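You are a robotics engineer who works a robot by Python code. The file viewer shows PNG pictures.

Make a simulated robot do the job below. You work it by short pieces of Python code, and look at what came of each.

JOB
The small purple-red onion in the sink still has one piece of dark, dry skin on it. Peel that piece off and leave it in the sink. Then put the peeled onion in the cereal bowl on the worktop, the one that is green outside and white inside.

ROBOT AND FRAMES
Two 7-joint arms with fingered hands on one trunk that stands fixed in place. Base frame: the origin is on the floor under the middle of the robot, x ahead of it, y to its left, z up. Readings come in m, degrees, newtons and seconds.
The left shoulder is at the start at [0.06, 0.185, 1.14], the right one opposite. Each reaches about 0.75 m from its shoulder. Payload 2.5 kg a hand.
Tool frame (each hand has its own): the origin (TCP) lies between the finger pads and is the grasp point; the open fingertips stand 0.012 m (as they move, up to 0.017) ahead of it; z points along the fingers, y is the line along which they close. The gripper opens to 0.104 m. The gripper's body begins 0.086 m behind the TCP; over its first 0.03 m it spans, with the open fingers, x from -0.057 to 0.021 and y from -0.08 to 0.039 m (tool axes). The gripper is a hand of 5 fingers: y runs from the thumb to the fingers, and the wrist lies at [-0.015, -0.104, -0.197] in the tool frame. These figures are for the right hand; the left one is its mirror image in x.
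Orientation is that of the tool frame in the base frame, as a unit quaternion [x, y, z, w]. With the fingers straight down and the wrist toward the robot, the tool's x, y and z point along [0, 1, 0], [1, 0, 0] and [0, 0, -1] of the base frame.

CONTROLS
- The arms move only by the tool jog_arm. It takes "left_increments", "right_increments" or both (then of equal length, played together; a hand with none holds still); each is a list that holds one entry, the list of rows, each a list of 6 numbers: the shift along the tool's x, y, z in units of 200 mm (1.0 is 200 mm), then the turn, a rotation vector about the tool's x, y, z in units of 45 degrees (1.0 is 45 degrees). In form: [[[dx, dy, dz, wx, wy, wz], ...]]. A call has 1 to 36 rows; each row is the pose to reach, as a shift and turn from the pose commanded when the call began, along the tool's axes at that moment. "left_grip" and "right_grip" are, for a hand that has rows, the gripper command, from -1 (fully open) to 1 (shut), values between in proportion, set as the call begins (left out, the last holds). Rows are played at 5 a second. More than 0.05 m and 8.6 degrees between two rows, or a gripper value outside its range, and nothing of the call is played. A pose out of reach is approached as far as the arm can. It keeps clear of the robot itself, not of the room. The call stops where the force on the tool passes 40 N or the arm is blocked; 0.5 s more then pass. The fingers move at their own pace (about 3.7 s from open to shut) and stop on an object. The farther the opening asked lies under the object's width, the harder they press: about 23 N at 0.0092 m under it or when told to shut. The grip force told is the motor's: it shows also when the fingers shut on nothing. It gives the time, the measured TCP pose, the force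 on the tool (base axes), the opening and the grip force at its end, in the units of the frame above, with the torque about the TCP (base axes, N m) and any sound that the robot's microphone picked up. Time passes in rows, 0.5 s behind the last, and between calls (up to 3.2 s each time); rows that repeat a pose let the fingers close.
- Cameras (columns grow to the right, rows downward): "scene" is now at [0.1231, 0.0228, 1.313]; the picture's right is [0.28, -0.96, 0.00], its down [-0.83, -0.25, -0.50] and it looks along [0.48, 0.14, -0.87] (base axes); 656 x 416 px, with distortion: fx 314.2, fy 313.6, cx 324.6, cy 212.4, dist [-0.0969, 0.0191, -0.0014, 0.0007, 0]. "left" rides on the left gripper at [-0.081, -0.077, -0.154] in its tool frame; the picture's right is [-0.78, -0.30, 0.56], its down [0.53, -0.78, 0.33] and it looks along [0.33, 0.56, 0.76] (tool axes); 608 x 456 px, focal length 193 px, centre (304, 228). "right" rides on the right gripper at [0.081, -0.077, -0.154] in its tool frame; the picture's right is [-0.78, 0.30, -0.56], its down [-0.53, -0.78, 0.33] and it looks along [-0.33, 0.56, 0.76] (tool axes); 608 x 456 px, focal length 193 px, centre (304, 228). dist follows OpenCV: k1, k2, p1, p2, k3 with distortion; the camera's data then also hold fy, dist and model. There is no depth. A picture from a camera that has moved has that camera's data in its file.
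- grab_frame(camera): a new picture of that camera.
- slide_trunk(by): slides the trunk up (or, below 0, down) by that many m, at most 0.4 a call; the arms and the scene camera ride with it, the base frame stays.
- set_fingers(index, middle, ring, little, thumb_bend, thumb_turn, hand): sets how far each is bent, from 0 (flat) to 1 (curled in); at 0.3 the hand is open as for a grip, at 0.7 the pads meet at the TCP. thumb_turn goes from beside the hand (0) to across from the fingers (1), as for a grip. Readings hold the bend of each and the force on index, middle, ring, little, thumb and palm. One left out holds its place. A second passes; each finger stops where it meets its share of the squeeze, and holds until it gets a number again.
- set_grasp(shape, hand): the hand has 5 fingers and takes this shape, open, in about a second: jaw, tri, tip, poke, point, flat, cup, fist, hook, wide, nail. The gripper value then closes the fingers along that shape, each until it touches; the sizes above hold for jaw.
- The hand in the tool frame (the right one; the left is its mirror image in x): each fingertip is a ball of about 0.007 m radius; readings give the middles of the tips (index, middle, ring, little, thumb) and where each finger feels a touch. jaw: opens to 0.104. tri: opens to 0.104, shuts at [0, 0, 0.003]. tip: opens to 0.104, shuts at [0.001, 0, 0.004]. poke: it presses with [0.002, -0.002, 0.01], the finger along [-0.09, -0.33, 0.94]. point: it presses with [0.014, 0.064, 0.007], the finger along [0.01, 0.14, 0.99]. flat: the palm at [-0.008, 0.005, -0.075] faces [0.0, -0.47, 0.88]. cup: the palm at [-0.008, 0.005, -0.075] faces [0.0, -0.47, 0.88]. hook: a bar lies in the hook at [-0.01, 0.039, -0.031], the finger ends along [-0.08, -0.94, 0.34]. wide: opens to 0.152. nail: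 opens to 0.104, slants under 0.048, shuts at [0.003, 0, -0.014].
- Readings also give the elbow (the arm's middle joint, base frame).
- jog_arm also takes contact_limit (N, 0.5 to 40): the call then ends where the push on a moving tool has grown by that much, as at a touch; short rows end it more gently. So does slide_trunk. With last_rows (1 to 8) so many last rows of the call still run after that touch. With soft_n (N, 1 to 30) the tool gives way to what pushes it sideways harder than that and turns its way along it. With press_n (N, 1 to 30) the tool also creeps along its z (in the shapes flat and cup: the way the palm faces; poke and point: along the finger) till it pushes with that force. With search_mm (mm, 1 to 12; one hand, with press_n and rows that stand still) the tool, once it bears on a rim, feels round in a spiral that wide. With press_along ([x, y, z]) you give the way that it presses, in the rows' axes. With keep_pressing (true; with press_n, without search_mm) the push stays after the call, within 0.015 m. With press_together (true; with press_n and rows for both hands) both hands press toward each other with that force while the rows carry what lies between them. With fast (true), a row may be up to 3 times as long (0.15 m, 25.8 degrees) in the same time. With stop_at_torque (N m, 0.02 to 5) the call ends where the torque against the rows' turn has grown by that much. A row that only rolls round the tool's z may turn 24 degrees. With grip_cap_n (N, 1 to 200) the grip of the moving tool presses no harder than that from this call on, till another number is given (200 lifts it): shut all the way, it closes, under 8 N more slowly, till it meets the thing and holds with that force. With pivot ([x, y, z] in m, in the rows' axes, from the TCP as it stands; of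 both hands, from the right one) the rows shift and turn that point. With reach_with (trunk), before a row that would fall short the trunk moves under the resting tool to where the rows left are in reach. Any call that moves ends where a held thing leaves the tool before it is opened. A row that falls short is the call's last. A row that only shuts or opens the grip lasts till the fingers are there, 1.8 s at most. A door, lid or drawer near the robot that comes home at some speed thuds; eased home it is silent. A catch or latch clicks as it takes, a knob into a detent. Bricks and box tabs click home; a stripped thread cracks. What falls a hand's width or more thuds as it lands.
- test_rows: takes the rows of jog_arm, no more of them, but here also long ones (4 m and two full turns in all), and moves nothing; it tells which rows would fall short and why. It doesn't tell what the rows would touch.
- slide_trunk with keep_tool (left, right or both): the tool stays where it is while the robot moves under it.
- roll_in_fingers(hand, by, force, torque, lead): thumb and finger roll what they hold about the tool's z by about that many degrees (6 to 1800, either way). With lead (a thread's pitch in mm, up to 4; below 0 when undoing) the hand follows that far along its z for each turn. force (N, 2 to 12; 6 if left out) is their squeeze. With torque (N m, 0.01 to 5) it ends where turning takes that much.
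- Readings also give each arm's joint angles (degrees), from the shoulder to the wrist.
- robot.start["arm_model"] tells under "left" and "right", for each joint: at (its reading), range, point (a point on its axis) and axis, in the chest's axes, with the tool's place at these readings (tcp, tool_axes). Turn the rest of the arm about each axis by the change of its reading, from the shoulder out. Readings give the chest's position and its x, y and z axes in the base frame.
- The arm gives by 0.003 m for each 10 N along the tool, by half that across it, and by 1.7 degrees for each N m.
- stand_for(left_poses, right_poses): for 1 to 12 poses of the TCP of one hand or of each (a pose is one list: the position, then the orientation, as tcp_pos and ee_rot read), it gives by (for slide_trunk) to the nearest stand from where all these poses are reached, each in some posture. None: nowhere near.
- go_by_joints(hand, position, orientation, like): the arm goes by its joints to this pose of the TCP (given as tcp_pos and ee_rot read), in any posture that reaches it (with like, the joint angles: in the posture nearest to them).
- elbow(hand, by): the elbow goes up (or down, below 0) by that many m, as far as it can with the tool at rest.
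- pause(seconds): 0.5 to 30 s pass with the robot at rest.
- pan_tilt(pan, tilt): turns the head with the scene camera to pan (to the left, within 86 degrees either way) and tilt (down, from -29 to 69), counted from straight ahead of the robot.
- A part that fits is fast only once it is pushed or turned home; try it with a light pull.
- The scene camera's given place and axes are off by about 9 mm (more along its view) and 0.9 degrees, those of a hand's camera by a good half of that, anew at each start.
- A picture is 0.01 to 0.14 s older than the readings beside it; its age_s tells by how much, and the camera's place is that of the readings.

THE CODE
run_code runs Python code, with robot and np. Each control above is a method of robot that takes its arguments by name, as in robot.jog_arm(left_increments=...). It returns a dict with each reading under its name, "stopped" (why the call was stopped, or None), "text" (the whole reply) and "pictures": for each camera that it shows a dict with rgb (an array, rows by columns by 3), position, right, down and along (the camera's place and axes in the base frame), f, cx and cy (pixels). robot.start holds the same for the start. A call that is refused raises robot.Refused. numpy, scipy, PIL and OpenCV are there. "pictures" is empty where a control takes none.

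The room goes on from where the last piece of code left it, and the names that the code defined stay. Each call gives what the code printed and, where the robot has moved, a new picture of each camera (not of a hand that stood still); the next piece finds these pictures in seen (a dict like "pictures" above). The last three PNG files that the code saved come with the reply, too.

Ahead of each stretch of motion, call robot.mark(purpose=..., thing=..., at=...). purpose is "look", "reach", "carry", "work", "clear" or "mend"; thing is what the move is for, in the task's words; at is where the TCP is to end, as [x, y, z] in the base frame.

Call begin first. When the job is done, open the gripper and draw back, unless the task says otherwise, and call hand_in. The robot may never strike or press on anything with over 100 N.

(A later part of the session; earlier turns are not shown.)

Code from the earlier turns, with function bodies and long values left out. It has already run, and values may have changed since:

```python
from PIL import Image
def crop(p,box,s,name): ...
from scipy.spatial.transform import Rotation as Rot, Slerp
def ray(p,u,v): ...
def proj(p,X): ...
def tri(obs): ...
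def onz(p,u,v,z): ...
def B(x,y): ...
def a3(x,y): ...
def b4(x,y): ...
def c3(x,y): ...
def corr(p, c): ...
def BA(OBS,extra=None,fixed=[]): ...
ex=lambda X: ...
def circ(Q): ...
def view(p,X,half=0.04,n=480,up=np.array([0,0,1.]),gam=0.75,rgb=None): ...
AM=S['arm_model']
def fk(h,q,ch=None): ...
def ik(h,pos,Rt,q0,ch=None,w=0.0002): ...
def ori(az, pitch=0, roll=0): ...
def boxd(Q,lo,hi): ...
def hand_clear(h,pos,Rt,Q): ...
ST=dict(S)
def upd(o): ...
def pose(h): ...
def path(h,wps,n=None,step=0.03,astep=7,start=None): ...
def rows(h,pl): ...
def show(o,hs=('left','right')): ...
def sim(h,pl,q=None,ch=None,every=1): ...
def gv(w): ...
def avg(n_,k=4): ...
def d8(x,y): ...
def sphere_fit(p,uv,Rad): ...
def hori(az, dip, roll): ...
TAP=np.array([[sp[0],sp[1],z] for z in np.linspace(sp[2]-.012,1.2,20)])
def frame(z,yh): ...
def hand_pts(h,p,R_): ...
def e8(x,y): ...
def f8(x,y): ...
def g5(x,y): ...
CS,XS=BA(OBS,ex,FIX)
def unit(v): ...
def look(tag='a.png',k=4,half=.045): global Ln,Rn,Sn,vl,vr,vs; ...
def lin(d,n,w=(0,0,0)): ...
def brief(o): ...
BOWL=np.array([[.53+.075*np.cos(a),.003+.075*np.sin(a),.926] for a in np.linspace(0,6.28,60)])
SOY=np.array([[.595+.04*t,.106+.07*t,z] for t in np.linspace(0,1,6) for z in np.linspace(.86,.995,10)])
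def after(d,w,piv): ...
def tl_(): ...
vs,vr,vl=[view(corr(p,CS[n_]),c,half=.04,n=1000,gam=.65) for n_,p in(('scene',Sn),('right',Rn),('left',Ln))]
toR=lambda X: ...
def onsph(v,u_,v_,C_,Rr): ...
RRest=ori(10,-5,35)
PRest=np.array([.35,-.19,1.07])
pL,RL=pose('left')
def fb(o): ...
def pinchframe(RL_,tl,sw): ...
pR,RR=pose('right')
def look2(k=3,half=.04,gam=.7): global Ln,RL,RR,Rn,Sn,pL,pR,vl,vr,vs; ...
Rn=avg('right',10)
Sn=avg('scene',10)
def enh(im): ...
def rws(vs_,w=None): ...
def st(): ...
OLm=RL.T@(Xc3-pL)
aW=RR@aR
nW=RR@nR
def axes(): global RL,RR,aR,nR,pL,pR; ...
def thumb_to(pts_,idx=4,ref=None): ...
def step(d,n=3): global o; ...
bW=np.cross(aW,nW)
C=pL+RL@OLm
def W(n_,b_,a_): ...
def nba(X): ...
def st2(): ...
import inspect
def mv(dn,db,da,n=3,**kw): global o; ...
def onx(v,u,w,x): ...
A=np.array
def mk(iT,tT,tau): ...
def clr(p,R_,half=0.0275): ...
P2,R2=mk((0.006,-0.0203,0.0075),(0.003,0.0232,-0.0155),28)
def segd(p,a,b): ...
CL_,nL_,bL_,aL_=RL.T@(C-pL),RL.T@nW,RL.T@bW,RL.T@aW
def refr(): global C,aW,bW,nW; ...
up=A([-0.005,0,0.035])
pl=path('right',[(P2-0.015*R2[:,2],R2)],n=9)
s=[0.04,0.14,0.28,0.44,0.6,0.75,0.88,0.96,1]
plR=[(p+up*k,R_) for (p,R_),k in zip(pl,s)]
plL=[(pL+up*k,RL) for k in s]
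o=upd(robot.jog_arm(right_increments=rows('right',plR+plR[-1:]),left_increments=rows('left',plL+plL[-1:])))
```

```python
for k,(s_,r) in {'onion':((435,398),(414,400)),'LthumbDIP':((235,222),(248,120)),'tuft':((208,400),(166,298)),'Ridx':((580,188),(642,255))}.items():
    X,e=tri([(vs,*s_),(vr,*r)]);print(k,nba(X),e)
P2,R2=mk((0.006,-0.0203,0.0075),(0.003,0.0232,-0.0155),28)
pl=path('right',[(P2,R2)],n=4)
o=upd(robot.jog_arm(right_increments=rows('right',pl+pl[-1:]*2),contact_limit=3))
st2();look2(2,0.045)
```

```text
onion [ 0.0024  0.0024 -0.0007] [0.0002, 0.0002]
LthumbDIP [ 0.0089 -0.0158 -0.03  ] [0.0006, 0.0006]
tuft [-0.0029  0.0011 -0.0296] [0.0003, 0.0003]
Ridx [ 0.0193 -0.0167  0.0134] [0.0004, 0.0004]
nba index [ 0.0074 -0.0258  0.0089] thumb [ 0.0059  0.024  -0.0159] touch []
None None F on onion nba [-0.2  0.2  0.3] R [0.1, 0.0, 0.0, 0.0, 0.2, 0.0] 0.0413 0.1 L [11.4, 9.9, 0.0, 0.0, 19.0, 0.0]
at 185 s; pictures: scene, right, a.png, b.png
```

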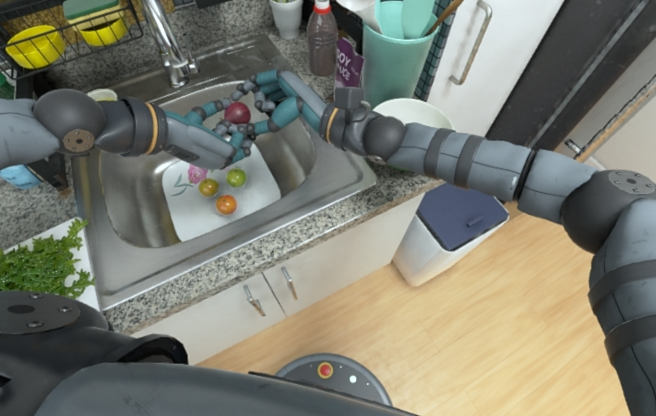

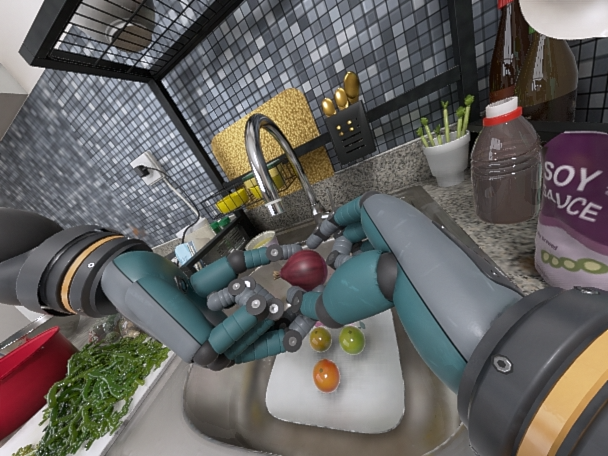

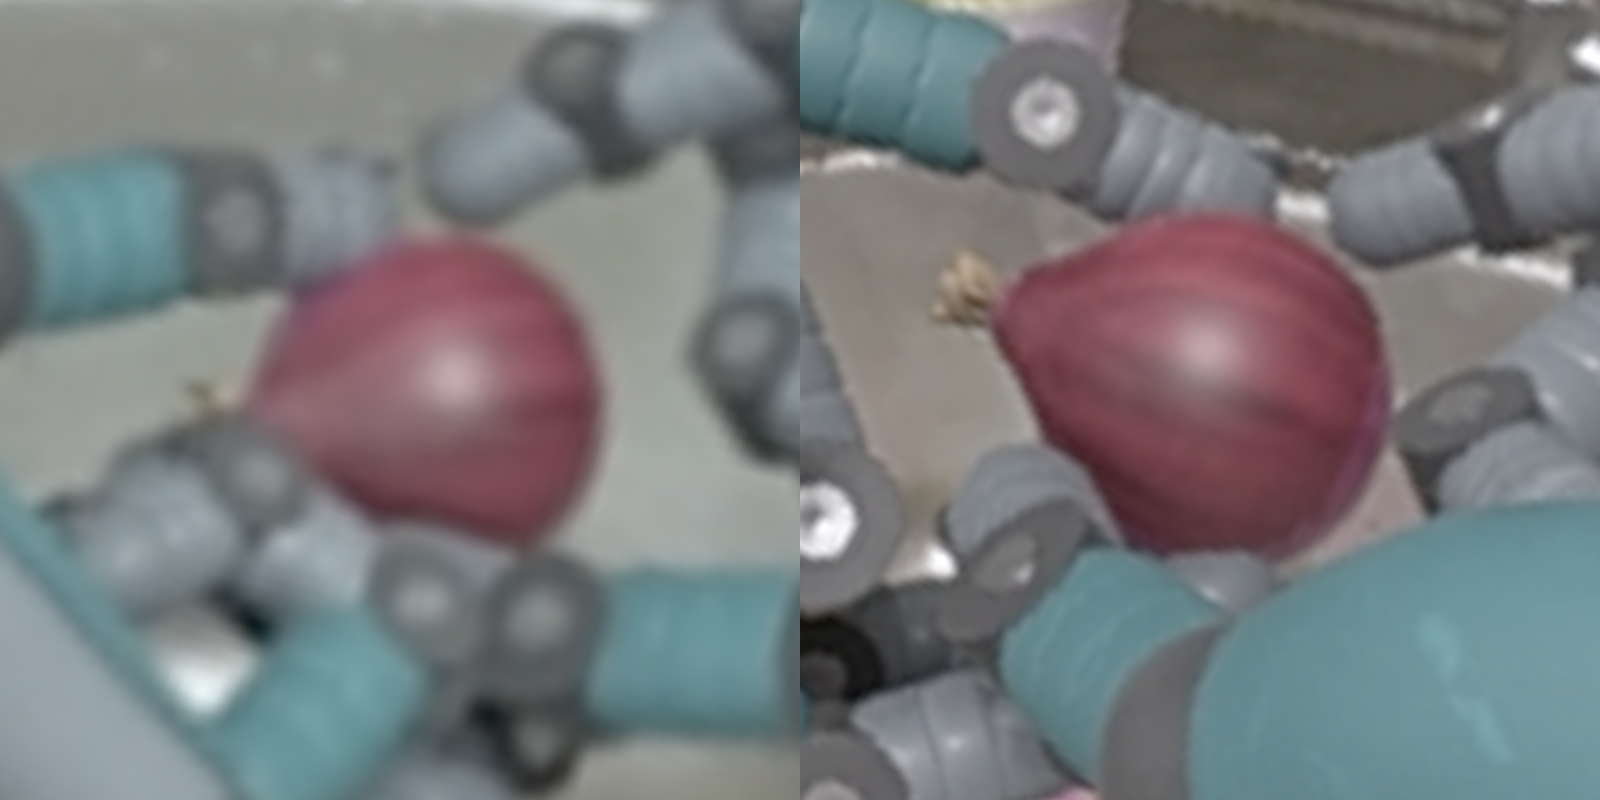

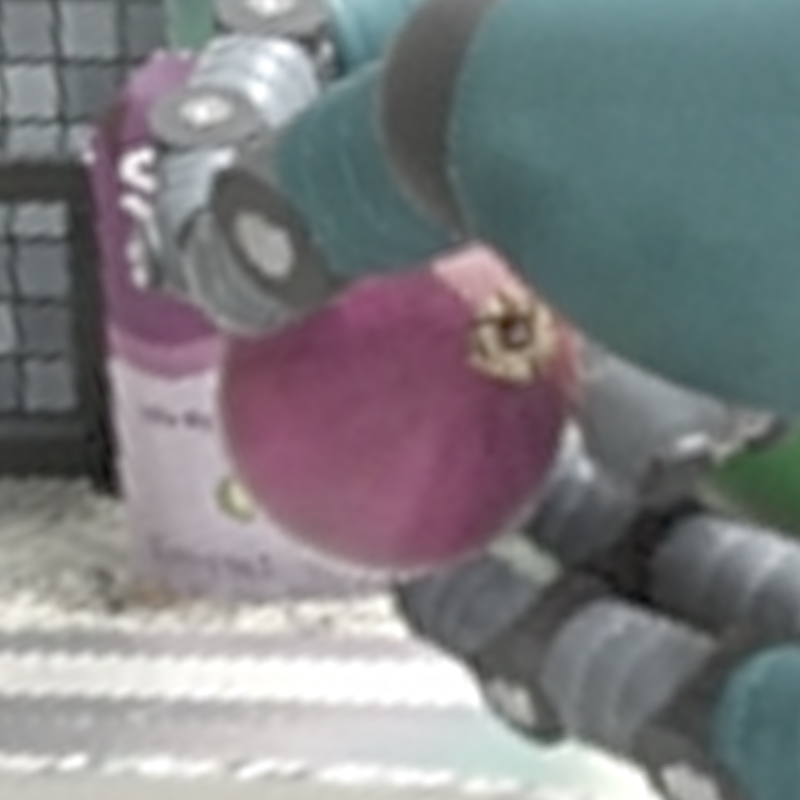

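```python
mv(-0.003,0.0028,0,n=2)
o=upd(robot.jog_arm(right_increments=rws([[0,0,0]]*6),right_grip=1,grip_cap_n=4))
st2();look2(3,0.045)
```

```text
nba index [ 0.0034 -0.0219  0.0081] thumb [ 0.0019  0.0279 -0.0167] touch []
None None F on onion nba [-0.1  0.2 -0.1] R [0.1, 0.0, 0.0, 0.0, 0.1, 0.1] 0.0413 0.0 L [11.5, 9.9, 0.0, 0.0, 19.0, 0.0]
nba index [ 0.004  -0.0197  0.0071] thumb [ 0.0015  0.0249 -0.0158] touch [array([ 0.003 , -0.0142,  0.0064]), None, None, None, array([ 0.0009,  0.0189, -0.0128])]
None None F on onion nba [-0.2  0.7 -0.3] R [4.1, 0.0, 0.0, 0.1, 3.0, 0.1] 0.0344 4.0 L [9.7, 9.6, 0.1, 0.1, 18.3, 0.0]
at 188 s; pictures: scene, right, a.png, b.png
```

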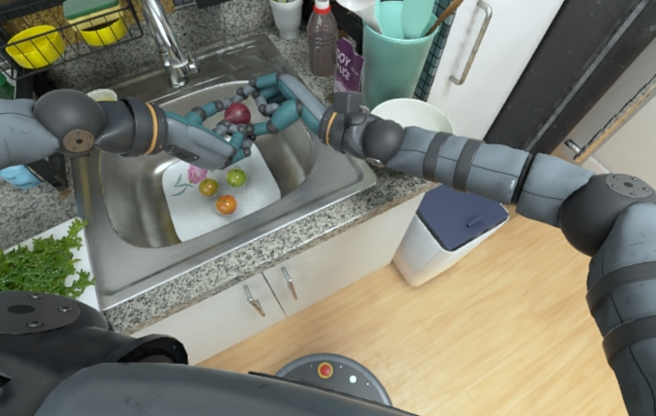

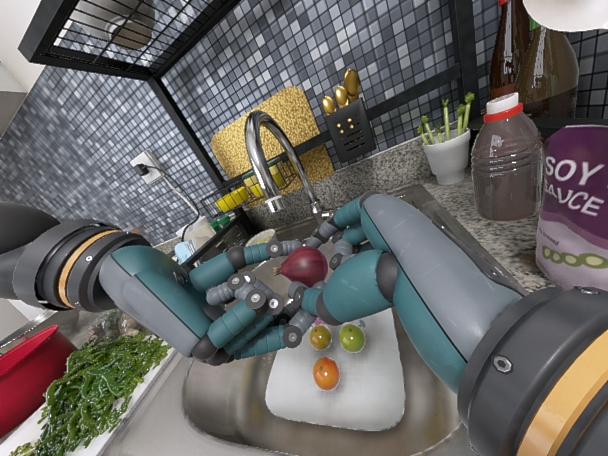

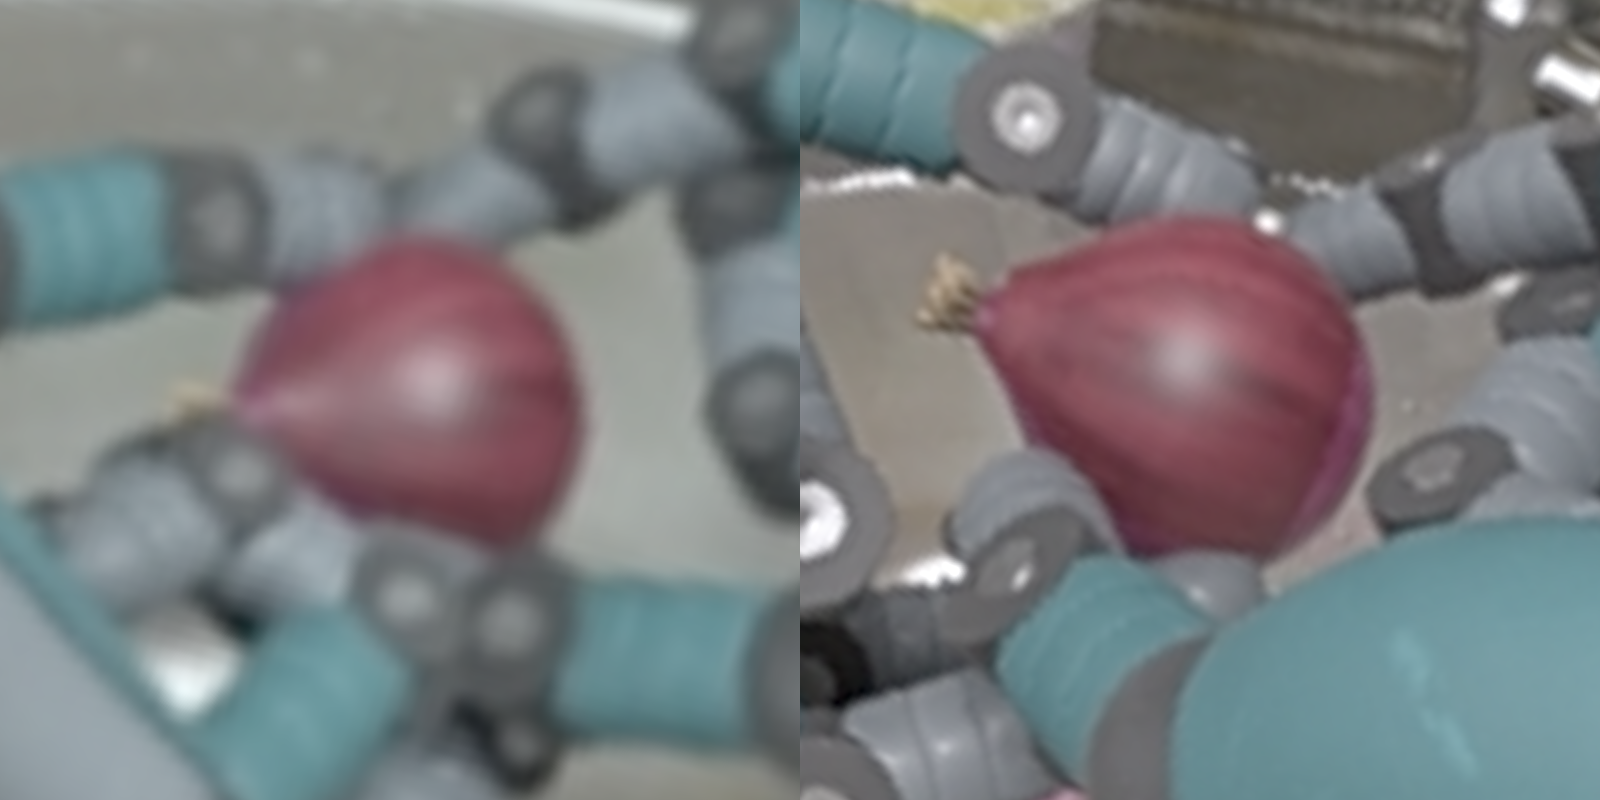

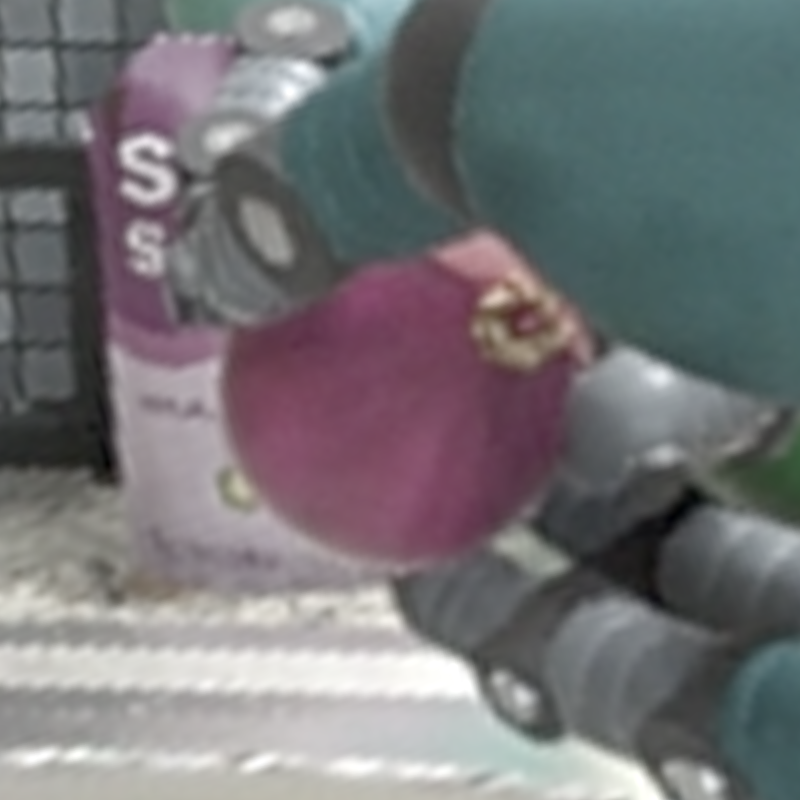

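```python
robot.mark(purpose='work',thing='dry skin on the onion',at=list(map(float,pR+0.03*nW)))
mv(0.005,0,-0.0005,n=4)
look2(3,0.045)
```

```text
nba index [ 0.0093 -0.0202  0.0058] thumb [ 0.0069  0.0214 -0.0158] touch [array([ 0.0079, -0.0153,  0.0043]), None, None, None, array([ 0.0066,  0.0169, -0.0143])]
None None F on onion nba [ 1.1  0.8 -0.7] R [2.9, 0.1, 0.0, 0.0, 2.2, 0.1] 0.033 4.2 L [9.7, 9.7, 0.0, 0.0, 18.8, 0.1]
at 189 s; pictures: scene, right, a.png, b.png
```

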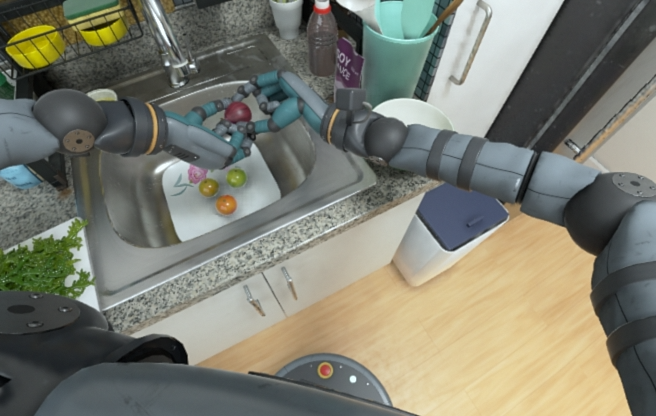

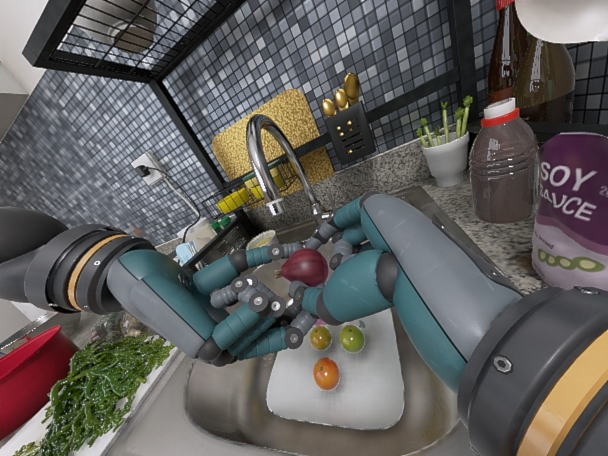

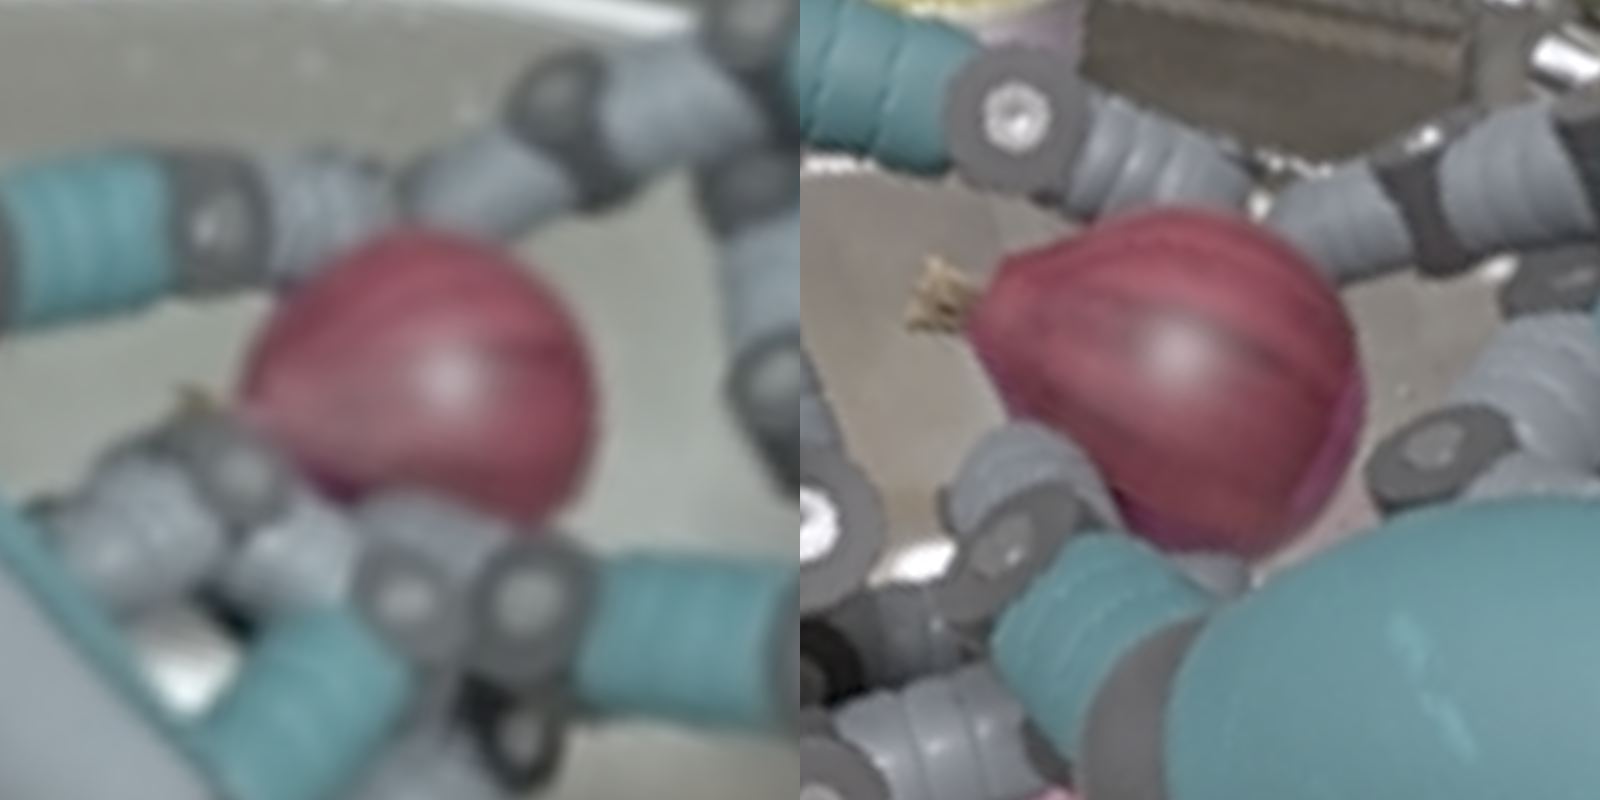

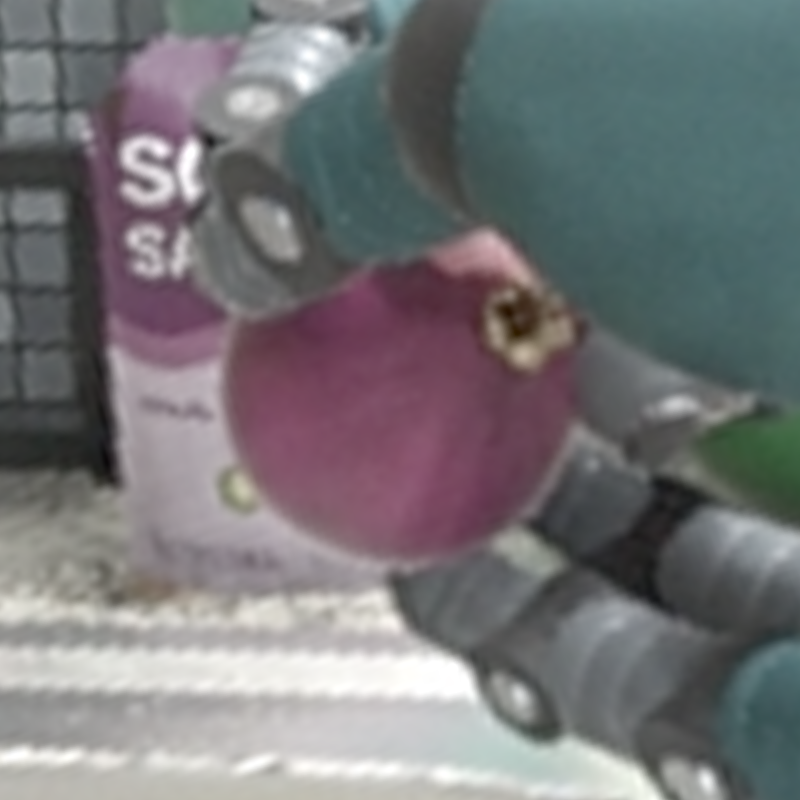

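```python
mv(0.005,-0.0005,0,n=4)
look2(3,0.045)
```

```text
nba index [ 0.0143 -0.0148  0.0057] thumb [ 0.0126  0.0187 -0.0127] touch [array([ 0.0098, -0.0115,  0.0018]), None, None, None, array([ 0.0079,  0.0152, -0.0111])]
None thud F on onion nba [-0.7  0.1 -0.3] R [1.4, 0.0, 0.1, 0.0, 1.1, 0.0] 0.0284 2.9 L [10.4, 8.8, 0.0, 0.0, 18.0, 0.1]
at 191 s; pictures: scene, right, a.png, b.png
```

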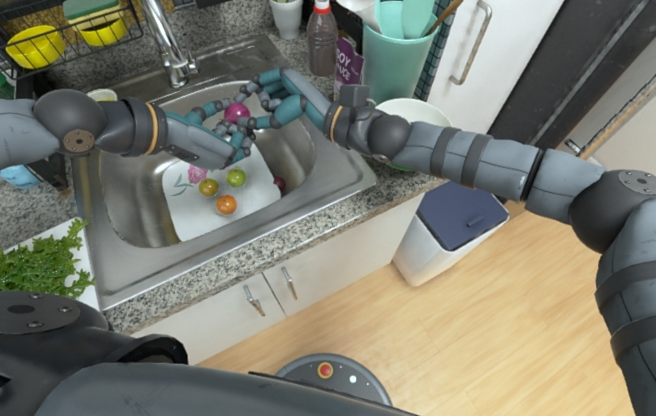

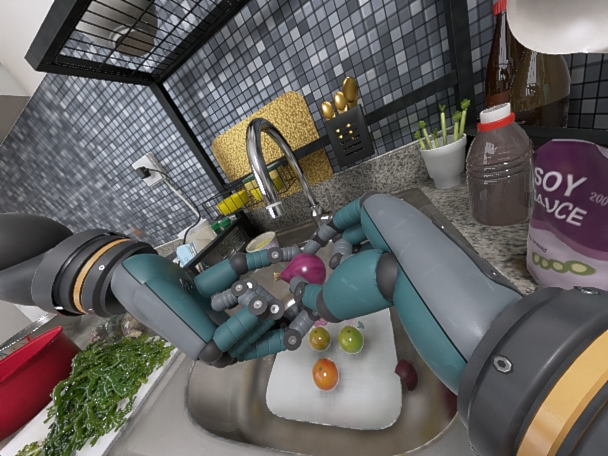

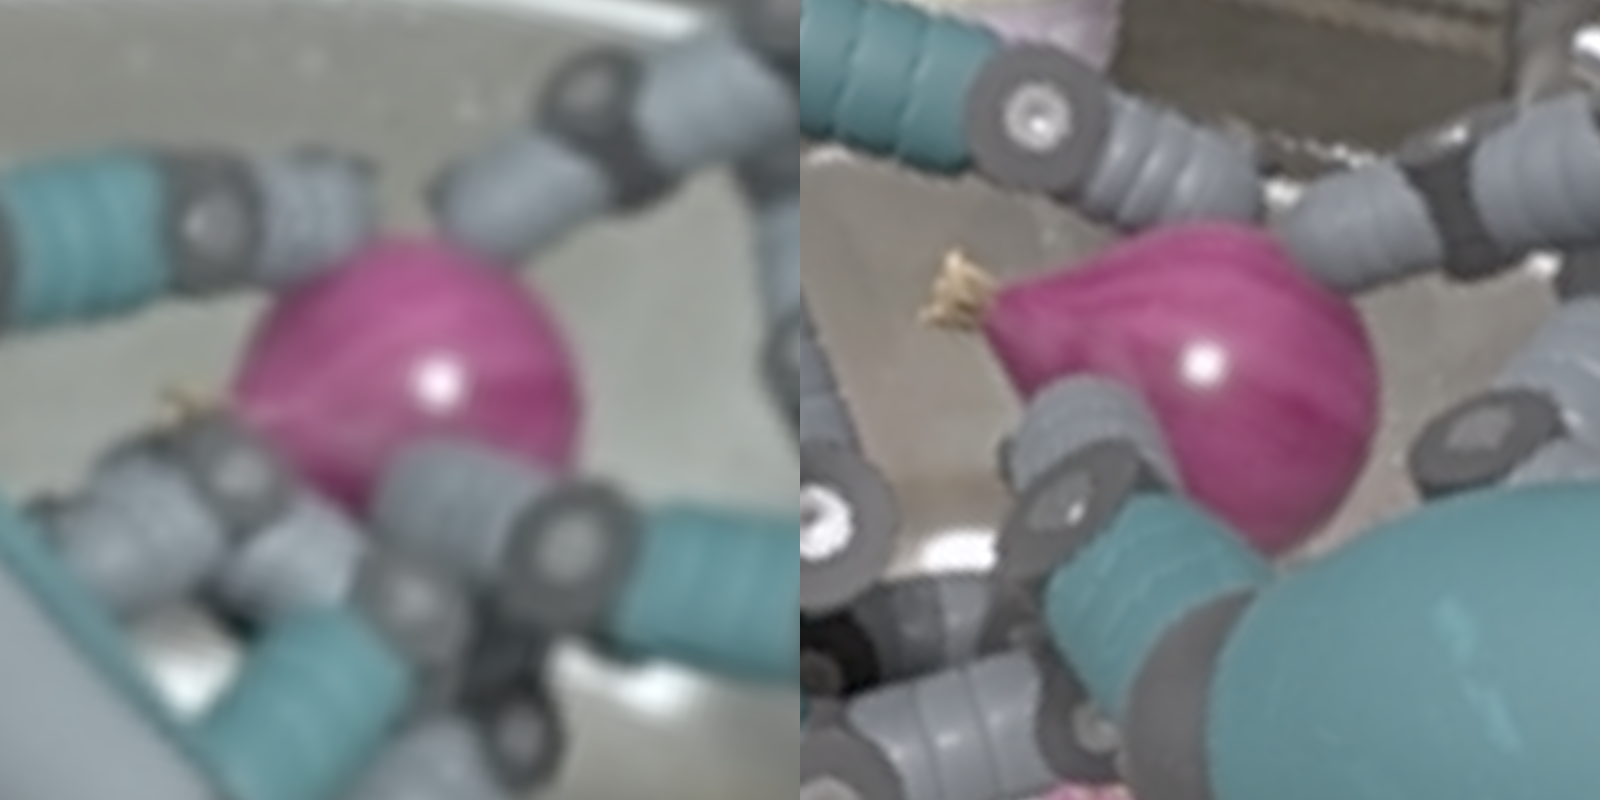

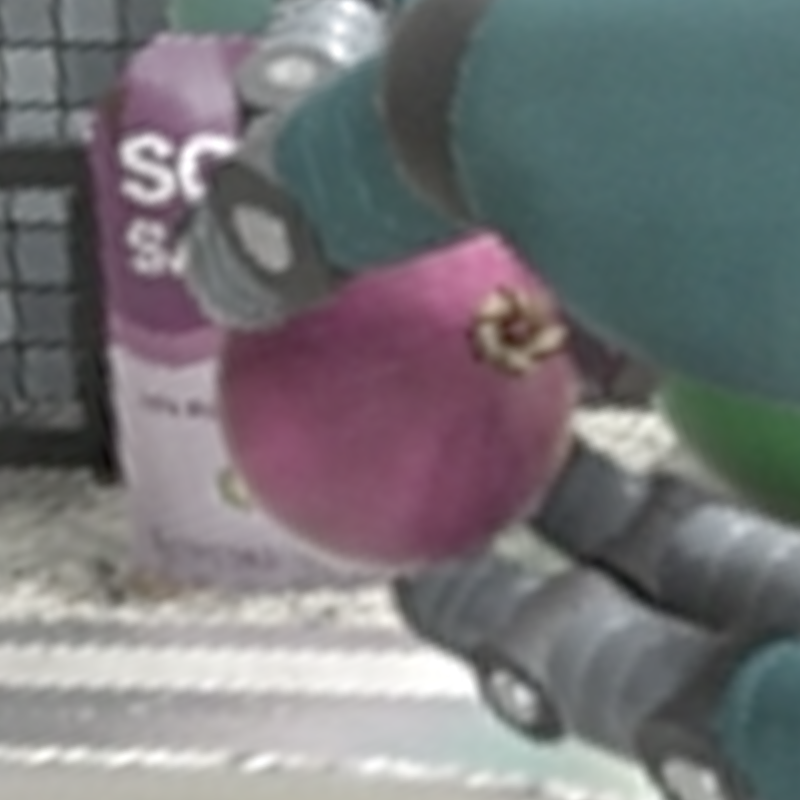

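```python
cs,cr,cl=corr(Sn,CS['scene']),corr(Rn,CS['right']),corr(avg('left',2),CS['left'])
X,e=tri([(cs,279,183),(cr,406,374)]);print('skin',X,e)
ims=[view(p,X,half=0.07,n=600,gam=0.7)['rgb'] for p in (cs,cr,cl)]
Image.fromarray(np.hstack(ims)).save('a.png');Image.fromarray(cl['rgb'].astype(np.uint8)).resize((1216,912)).save('b.png')
for k,(s_,r) in {'green':((236,178),(351,338)),'yellow':((209,188),(320,339)),'orange':((226,205),(326,375))}.items():print(k,tri([(cs,*s_),(cr,*r)]))
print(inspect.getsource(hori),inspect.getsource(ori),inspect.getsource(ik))
print(ST['left_joint angles'],ST['right_joint angles'],PRest)
```

```text
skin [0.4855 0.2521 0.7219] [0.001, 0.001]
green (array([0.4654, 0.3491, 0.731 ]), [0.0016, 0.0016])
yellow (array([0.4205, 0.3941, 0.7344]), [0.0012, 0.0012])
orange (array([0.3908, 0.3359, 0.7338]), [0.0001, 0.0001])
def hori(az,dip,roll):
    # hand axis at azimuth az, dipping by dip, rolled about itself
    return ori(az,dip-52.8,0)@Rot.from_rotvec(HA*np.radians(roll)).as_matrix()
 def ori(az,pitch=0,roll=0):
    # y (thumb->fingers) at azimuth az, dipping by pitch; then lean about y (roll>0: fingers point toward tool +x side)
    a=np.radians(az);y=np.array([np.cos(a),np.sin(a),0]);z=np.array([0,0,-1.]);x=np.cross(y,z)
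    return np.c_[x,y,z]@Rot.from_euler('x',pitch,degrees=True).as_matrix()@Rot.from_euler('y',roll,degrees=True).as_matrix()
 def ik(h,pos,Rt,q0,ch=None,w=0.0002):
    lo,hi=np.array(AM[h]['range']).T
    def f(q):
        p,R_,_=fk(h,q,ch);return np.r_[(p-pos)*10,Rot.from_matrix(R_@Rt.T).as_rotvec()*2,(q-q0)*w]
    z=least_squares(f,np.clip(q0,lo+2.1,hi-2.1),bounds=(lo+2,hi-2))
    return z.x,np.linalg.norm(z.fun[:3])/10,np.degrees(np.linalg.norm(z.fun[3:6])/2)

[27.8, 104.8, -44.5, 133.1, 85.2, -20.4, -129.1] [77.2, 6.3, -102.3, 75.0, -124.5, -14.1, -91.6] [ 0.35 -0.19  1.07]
at 191 s; pictures: a.png, b.png
```

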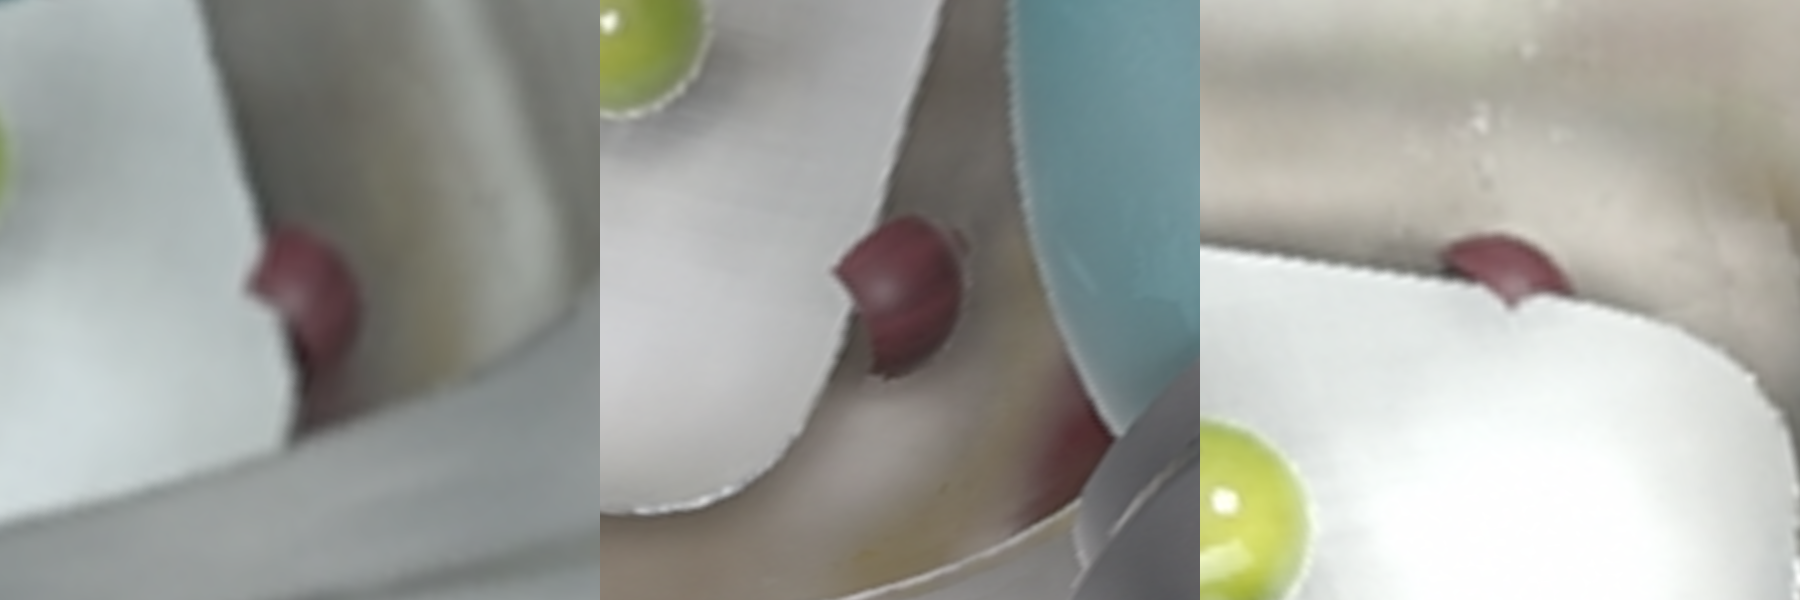

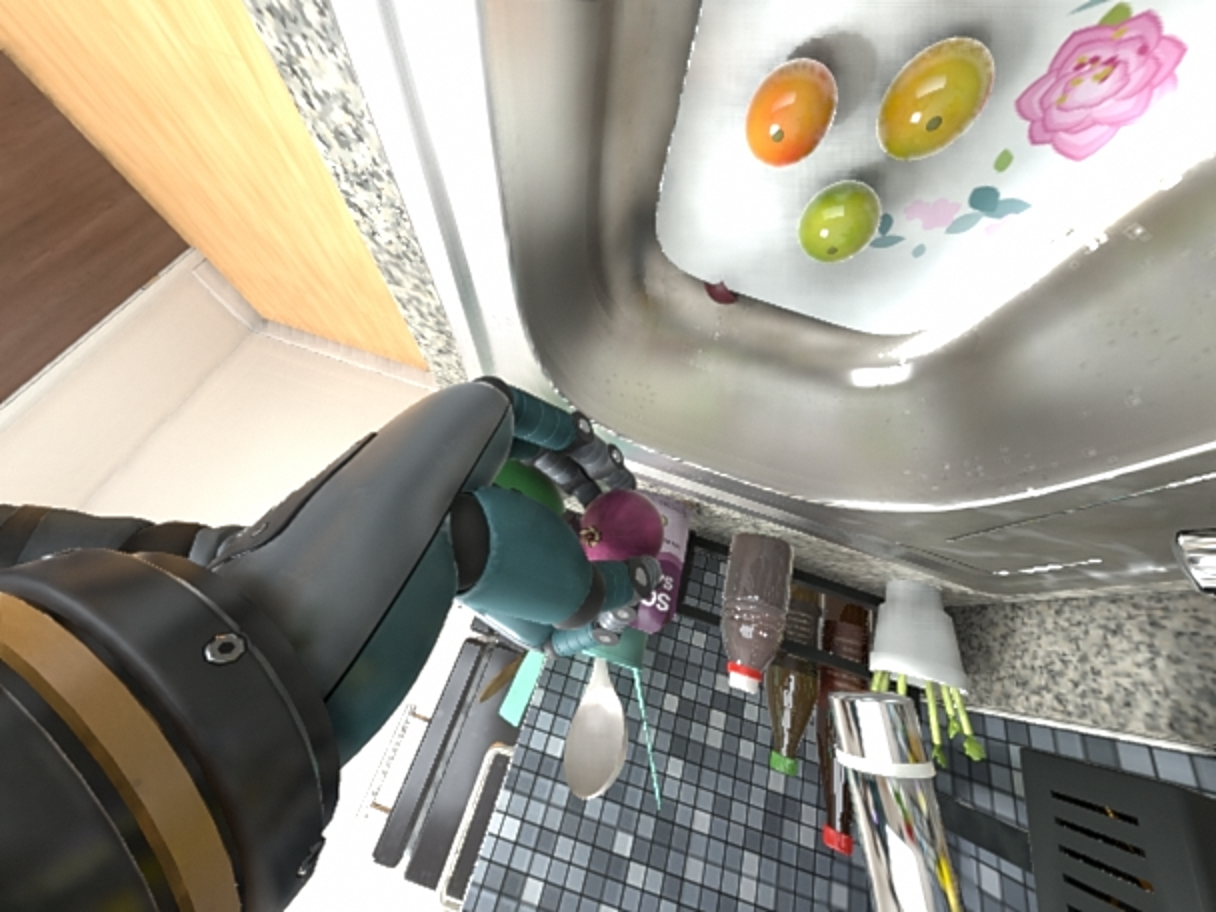

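```python
axes();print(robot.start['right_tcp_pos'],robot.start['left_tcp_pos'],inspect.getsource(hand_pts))
PR2=A([0.33,-0.25,1.06])
Rmid=Slerp([0,1],Rot.from_matrix([RR,RRest]))(0.4).as_matrix()
plR=path('right',[(pR+0.04*unit(nW*0.7-0.3*RR[:,2]),RR),(A([0.41,0.05,1.06]),Rmid),(PR2,RRest)],step=0.032)
print(len(plR));q=sim('right',plR,every=3)
print('bowl',[round(min(hand_clear('right',p,R_,BOWL).values()),3) for p,R_ in plR]);print('soy',[round(min(hand_clear('right',p,R_,SOY).values()),3) for p,R_ in plR])
RB=hori(-38,68,0);Bc=A([0.531,0.003,0.865])
PB=Bc+A([0,0,0.0195])-RB@OLm-0.005*unit(RB[:,1]*[1,1,0])-0.003*RB[:,0];print('PB',PB)
plL=path('left',[(A([0.46,0.17,0.995]),hori(-35,54,65)),(A([PB[0]-0.006,PB[1]+0.02,0.985]),hori(-38,67,4)),(A([PB[0],PB[1],0.955]),RB)])
print(len(plL));q=sim('left',plL+[(PB,RB)],every=3)
print('bowl',[round(min(hand_clear('left',p,R_,BOWL).values()),3) for p,R_ in plL]);print('soy',[round(min(hand_clear('left',p,R_,SOY).values()),3) for p,R_ in plL])
print(robot.test_rows(left_increments=rows('left',plL))['text'])
```

```text
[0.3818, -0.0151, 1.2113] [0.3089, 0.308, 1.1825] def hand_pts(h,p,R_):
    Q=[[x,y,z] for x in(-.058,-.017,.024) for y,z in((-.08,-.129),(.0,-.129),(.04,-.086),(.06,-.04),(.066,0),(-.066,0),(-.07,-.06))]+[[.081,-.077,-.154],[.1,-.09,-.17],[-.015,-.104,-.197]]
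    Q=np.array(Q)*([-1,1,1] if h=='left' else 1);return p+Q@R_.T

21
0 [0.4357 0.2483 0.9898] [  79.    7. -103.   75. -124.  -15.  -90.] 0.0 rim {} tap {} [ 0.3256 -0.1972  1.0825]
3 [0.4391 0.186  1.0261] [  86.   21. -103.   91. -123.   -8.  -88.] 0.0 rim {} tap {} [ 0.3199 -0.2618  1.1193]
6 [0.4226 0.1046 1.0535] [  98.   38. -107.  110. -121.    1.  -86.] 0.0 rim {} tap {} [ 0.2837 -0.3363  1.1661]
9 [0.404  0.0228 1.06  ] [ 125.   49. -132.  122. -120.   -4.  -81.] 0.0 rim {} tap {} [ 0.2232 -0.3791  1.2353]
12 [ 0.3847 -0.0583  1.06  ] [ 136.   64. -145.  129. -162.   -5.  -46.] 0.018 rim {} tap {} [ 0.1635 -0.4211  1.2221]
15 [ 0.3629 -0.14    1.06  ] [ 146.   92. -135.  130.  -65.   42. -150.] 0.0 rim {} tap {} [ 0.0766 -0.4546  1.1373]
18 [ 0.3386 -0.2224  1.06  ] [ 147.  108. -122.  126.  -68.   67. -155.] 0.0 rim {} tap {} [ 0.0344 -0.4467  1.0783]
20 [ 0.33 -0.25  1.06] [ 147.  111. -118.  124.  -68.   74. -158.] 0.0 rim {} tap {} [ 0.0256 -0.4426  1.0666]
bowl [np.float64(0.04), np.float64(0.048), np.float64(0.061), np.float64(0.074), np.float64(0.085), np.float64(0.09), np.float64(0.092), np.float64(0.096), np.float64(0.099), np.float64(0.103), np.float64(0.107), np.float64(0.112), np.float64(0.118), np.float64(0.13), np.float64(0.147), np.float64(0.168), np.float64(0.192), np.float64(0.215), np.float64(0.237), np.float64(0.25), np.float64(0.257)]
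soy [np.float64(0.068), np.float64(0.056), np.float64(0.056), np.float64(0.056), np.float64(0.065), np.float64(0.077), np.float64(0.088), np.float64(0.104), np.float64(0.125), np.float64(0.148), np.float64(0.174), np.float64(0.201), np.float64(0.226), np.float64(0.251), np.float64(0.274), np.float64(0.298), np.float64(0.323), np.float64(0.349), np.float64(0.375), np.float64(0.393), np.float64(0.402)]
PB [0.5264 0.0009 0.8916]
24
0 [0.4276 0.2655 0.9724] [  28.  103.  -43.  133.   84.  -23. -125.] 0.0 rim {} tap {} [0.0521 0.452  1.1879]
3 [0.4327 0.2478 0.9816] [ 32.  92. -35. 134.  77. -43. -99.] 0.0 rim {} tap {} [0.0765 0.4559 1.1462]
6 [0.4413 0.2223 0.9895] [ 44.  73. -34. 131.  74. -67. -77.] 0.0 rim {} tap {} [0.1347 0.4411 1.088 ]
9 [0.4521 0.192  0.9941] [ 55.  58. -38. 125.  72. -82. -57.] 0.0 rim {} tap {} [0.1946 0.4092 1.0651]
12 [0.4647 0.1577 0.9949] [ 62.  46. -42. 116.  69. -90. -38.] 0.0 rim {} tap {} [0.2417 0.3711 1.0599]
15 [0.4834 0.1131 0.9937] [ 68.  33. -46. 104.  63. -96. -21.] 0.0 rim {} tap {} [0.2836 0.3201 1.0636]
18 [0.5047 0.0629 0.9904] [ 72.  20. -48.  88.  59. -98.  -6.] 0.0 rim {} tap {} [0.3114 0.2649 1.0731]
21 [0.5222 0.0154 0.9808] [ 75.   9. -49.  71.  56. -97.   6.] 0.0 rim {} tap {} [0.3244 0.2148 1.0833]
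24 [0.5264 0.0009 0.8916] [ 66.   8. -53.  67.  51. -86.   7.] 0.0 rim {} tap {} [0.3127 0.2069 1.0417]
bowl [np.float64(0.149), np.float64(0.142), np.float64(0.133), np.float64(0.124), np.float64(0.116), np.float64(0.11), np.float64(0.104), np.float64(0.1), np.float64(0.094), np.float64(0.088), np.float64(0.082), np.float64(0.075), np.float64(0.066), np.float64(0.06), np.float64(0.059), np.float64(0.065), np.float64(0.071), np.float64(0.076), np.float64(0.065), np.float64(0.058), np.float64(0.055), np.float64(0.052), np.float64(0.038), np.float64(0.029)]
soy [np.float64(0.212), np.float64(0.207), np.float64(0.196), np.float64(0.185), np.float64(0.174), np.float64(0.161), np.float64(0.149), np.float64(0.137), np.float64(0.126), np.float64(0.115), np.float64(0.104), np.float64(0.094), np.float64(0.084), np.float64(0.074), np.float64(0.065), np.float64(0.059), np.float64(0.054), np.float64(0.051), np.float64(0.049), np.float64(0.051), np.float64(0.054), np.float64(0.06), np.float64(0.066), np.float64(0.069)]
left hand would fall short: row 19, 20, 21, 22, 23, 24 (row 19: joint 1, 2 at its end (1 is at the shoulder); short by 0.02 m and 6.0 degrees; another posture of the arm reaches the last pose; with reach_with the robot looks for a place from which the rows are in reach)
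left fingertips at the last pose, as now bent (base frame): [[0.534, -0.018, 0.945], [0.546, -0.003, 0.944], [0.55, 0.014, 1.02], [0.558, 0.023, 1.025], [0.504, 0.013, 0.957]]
at 191 s; pictures: scene
```

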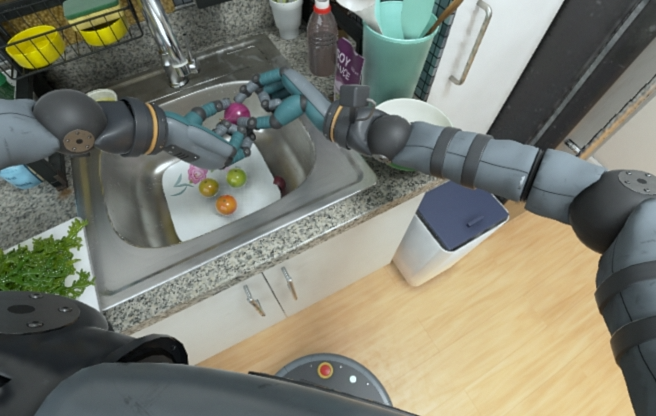

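```python
print(AM['left']['range'])
def carry(az,dip,roll=0,zc=0.985):
    RB=hori(az,dip,roll)
    PB=Bc+A([0,0,0.0195])-RB@OLm-0.005*unit(RB[:,1]*[1,1,0])-0.003*RB[:,0]
    pl=path('left',[(A([0.46,0.17,0.99]),hori((az-33)/2,(dip+41)/2,65)),(A([PB[0]-0.006,PB[1]+0.02,zc]),hori(az,dip-1,roll+4)),(A([PB[0],PB[1],0.955]),RB),(PB,RB)])
    return pl,PB,RB
for az,dip in((-38,60),(-50,60),(-50,66),(-25,60),(-38,54),(-60,60)):
    pl,PB,RB=carry(az,dip)
    print(az,dip,len(pl),round(min(min(hand_clear('left',p,R_,SOY).values()) for p,R_ in pl),3),robot.test_rows(left_increments=rows('left',pl))['text'].split('\n')[0][:230])
print(robot.test_rows(right_increments=rows('right',plR))['text'].split('\n')[0])
```

```text
[[-66.0, 170.0], [-23.0, 147.0], [-147.0, 147.0], [2.0, 144.0], [-164.0, 164.0], [-115.0, 115.0], [-172.0, 172.0]]
-38 60 26 0.051 left hand would fall short: row 14, 15, 16, 17, 18, 19, 20, 21, 22, 23, 24, 25, 26 (row 14: the arm would meet the other arm; short by 0.003 m and 1.0 degrees; another posture of the arm reaches the last pose; with reach_with the 
-50 60 25 0.053 left hand would fall short: row 14, 15, 16, 17, 18, 19, 20, 21, 22, 23, 24, 25 (row 14: the arm would meet the other arm; short by 0.014 m and 5.0 degrees; another posture of the arm reaches the last pose; with reach_with the robo
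-50 66 25 0.052 left hand would fall short: row 14, 15, 16, 17, 18, 19, 20, 21, 22, 23, 24, 25 (row 14: the arm would meet the other arm; short by 0.015 m and 5.0 degrees; another posture of the arm reaches the last pose; with reach_with the robo
-25 60 28 0.045 every row is in reach
-38 54 26 0.053 left hand would fall short: row 15, 16, 17, 18, 19, 20, 21, 22, 23, 24, 25, 26 (row 15: the arm would meet the other arm; short by 0.019 m and 7.0 degrees; another posture of the arm reaches the last pose; with reach_with the robo
-60 60 24 0.053 left hand would fall short: row 13, 14, 15, 16, 17, 18, 19, 20, 21, 22, 23, 24 (row 13: the arm would meet the other arm; short by 0.004 m and 2.0 degrees; another posture of the arm reaches the last pose; with reach_with the robo
every row is in reach
at 191 s; pictures: scene
```

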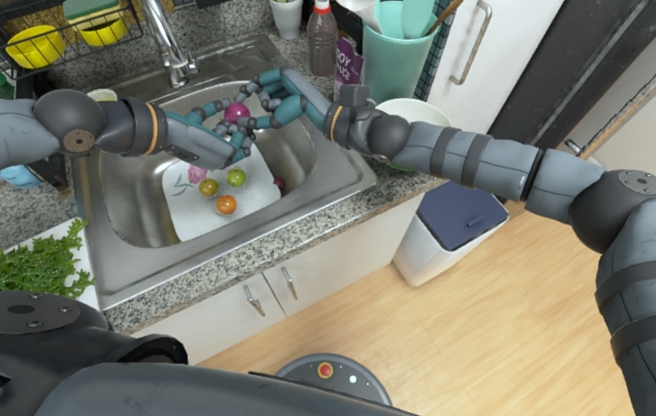

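```python
PR2=A([0.36,-0.23,1.05])
Rmid=Slerp([0,1],Rot.from_matrix([RR,RRest]))(0.5).as_matrix()
plR=path('right',[(pR+0.04*unit(nW*0.7-0.3*RR[:,2]),RR),(A([0.42,0.05,1.045]),Rmid),(PR2,RRest)],step=0.03)
plR=[(pR+0.002*nW,RR)]+plR
print(len(plR),'bowl',min(min(hand_clear('right',p,R_,BOWL).values()) for p,R_ in plR),'soy',min(min(hand_clear('right',p,R_,SOY).values()) for p,R_ in plR))
t=robot.test_rows(right_increments=rows('right',plR))['text'];print(t.split('\n')[0])
if t.startswith('every'):
    robot.mark(purpose='clear',thing='dry skin left in the sink',at=list(map(float,PR2)))
    o=upd(robot.jog_arm(right_increments=rows('right',plR),right_grip=float(gv(0.08)),grip_cap_n=20))
    print(o['stopped'],o.get('heard'),o['right_tcp_pos'],o['right_joint angles'],o['left_finger forces'])
    for az,dip in((-38,68),(-30,68),(-30,64),(-38,60),(-25,60)):
        pl,PB,RB=carry(az,dip)
        print(az,dip,len(pl),robot.test_rows(left_increments=rows('left',pl))['text'].split('\n')[0][:200])
    look2(2,0.045)
```

```text
22 bowl 0.03767572408685535 soy 0.05377865619276816
every row is in reach
None None [0.3606, -0.2312, 1.0526] [101.3, 100.6, -86.7, 123.0, -61.9, 54.4, -161.5] [12.0, 10.1, 0.1, 0.0, 19.8, 0.0]
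-38 68 26 every row is in reach
-30 68 28 every row is in reach
-30 64 27 every row is in reach
-38 60 26 every row is in reach
-25 60 28 every row is in reach
at 197 s; pictures: scene, right, a.png, b.png
```

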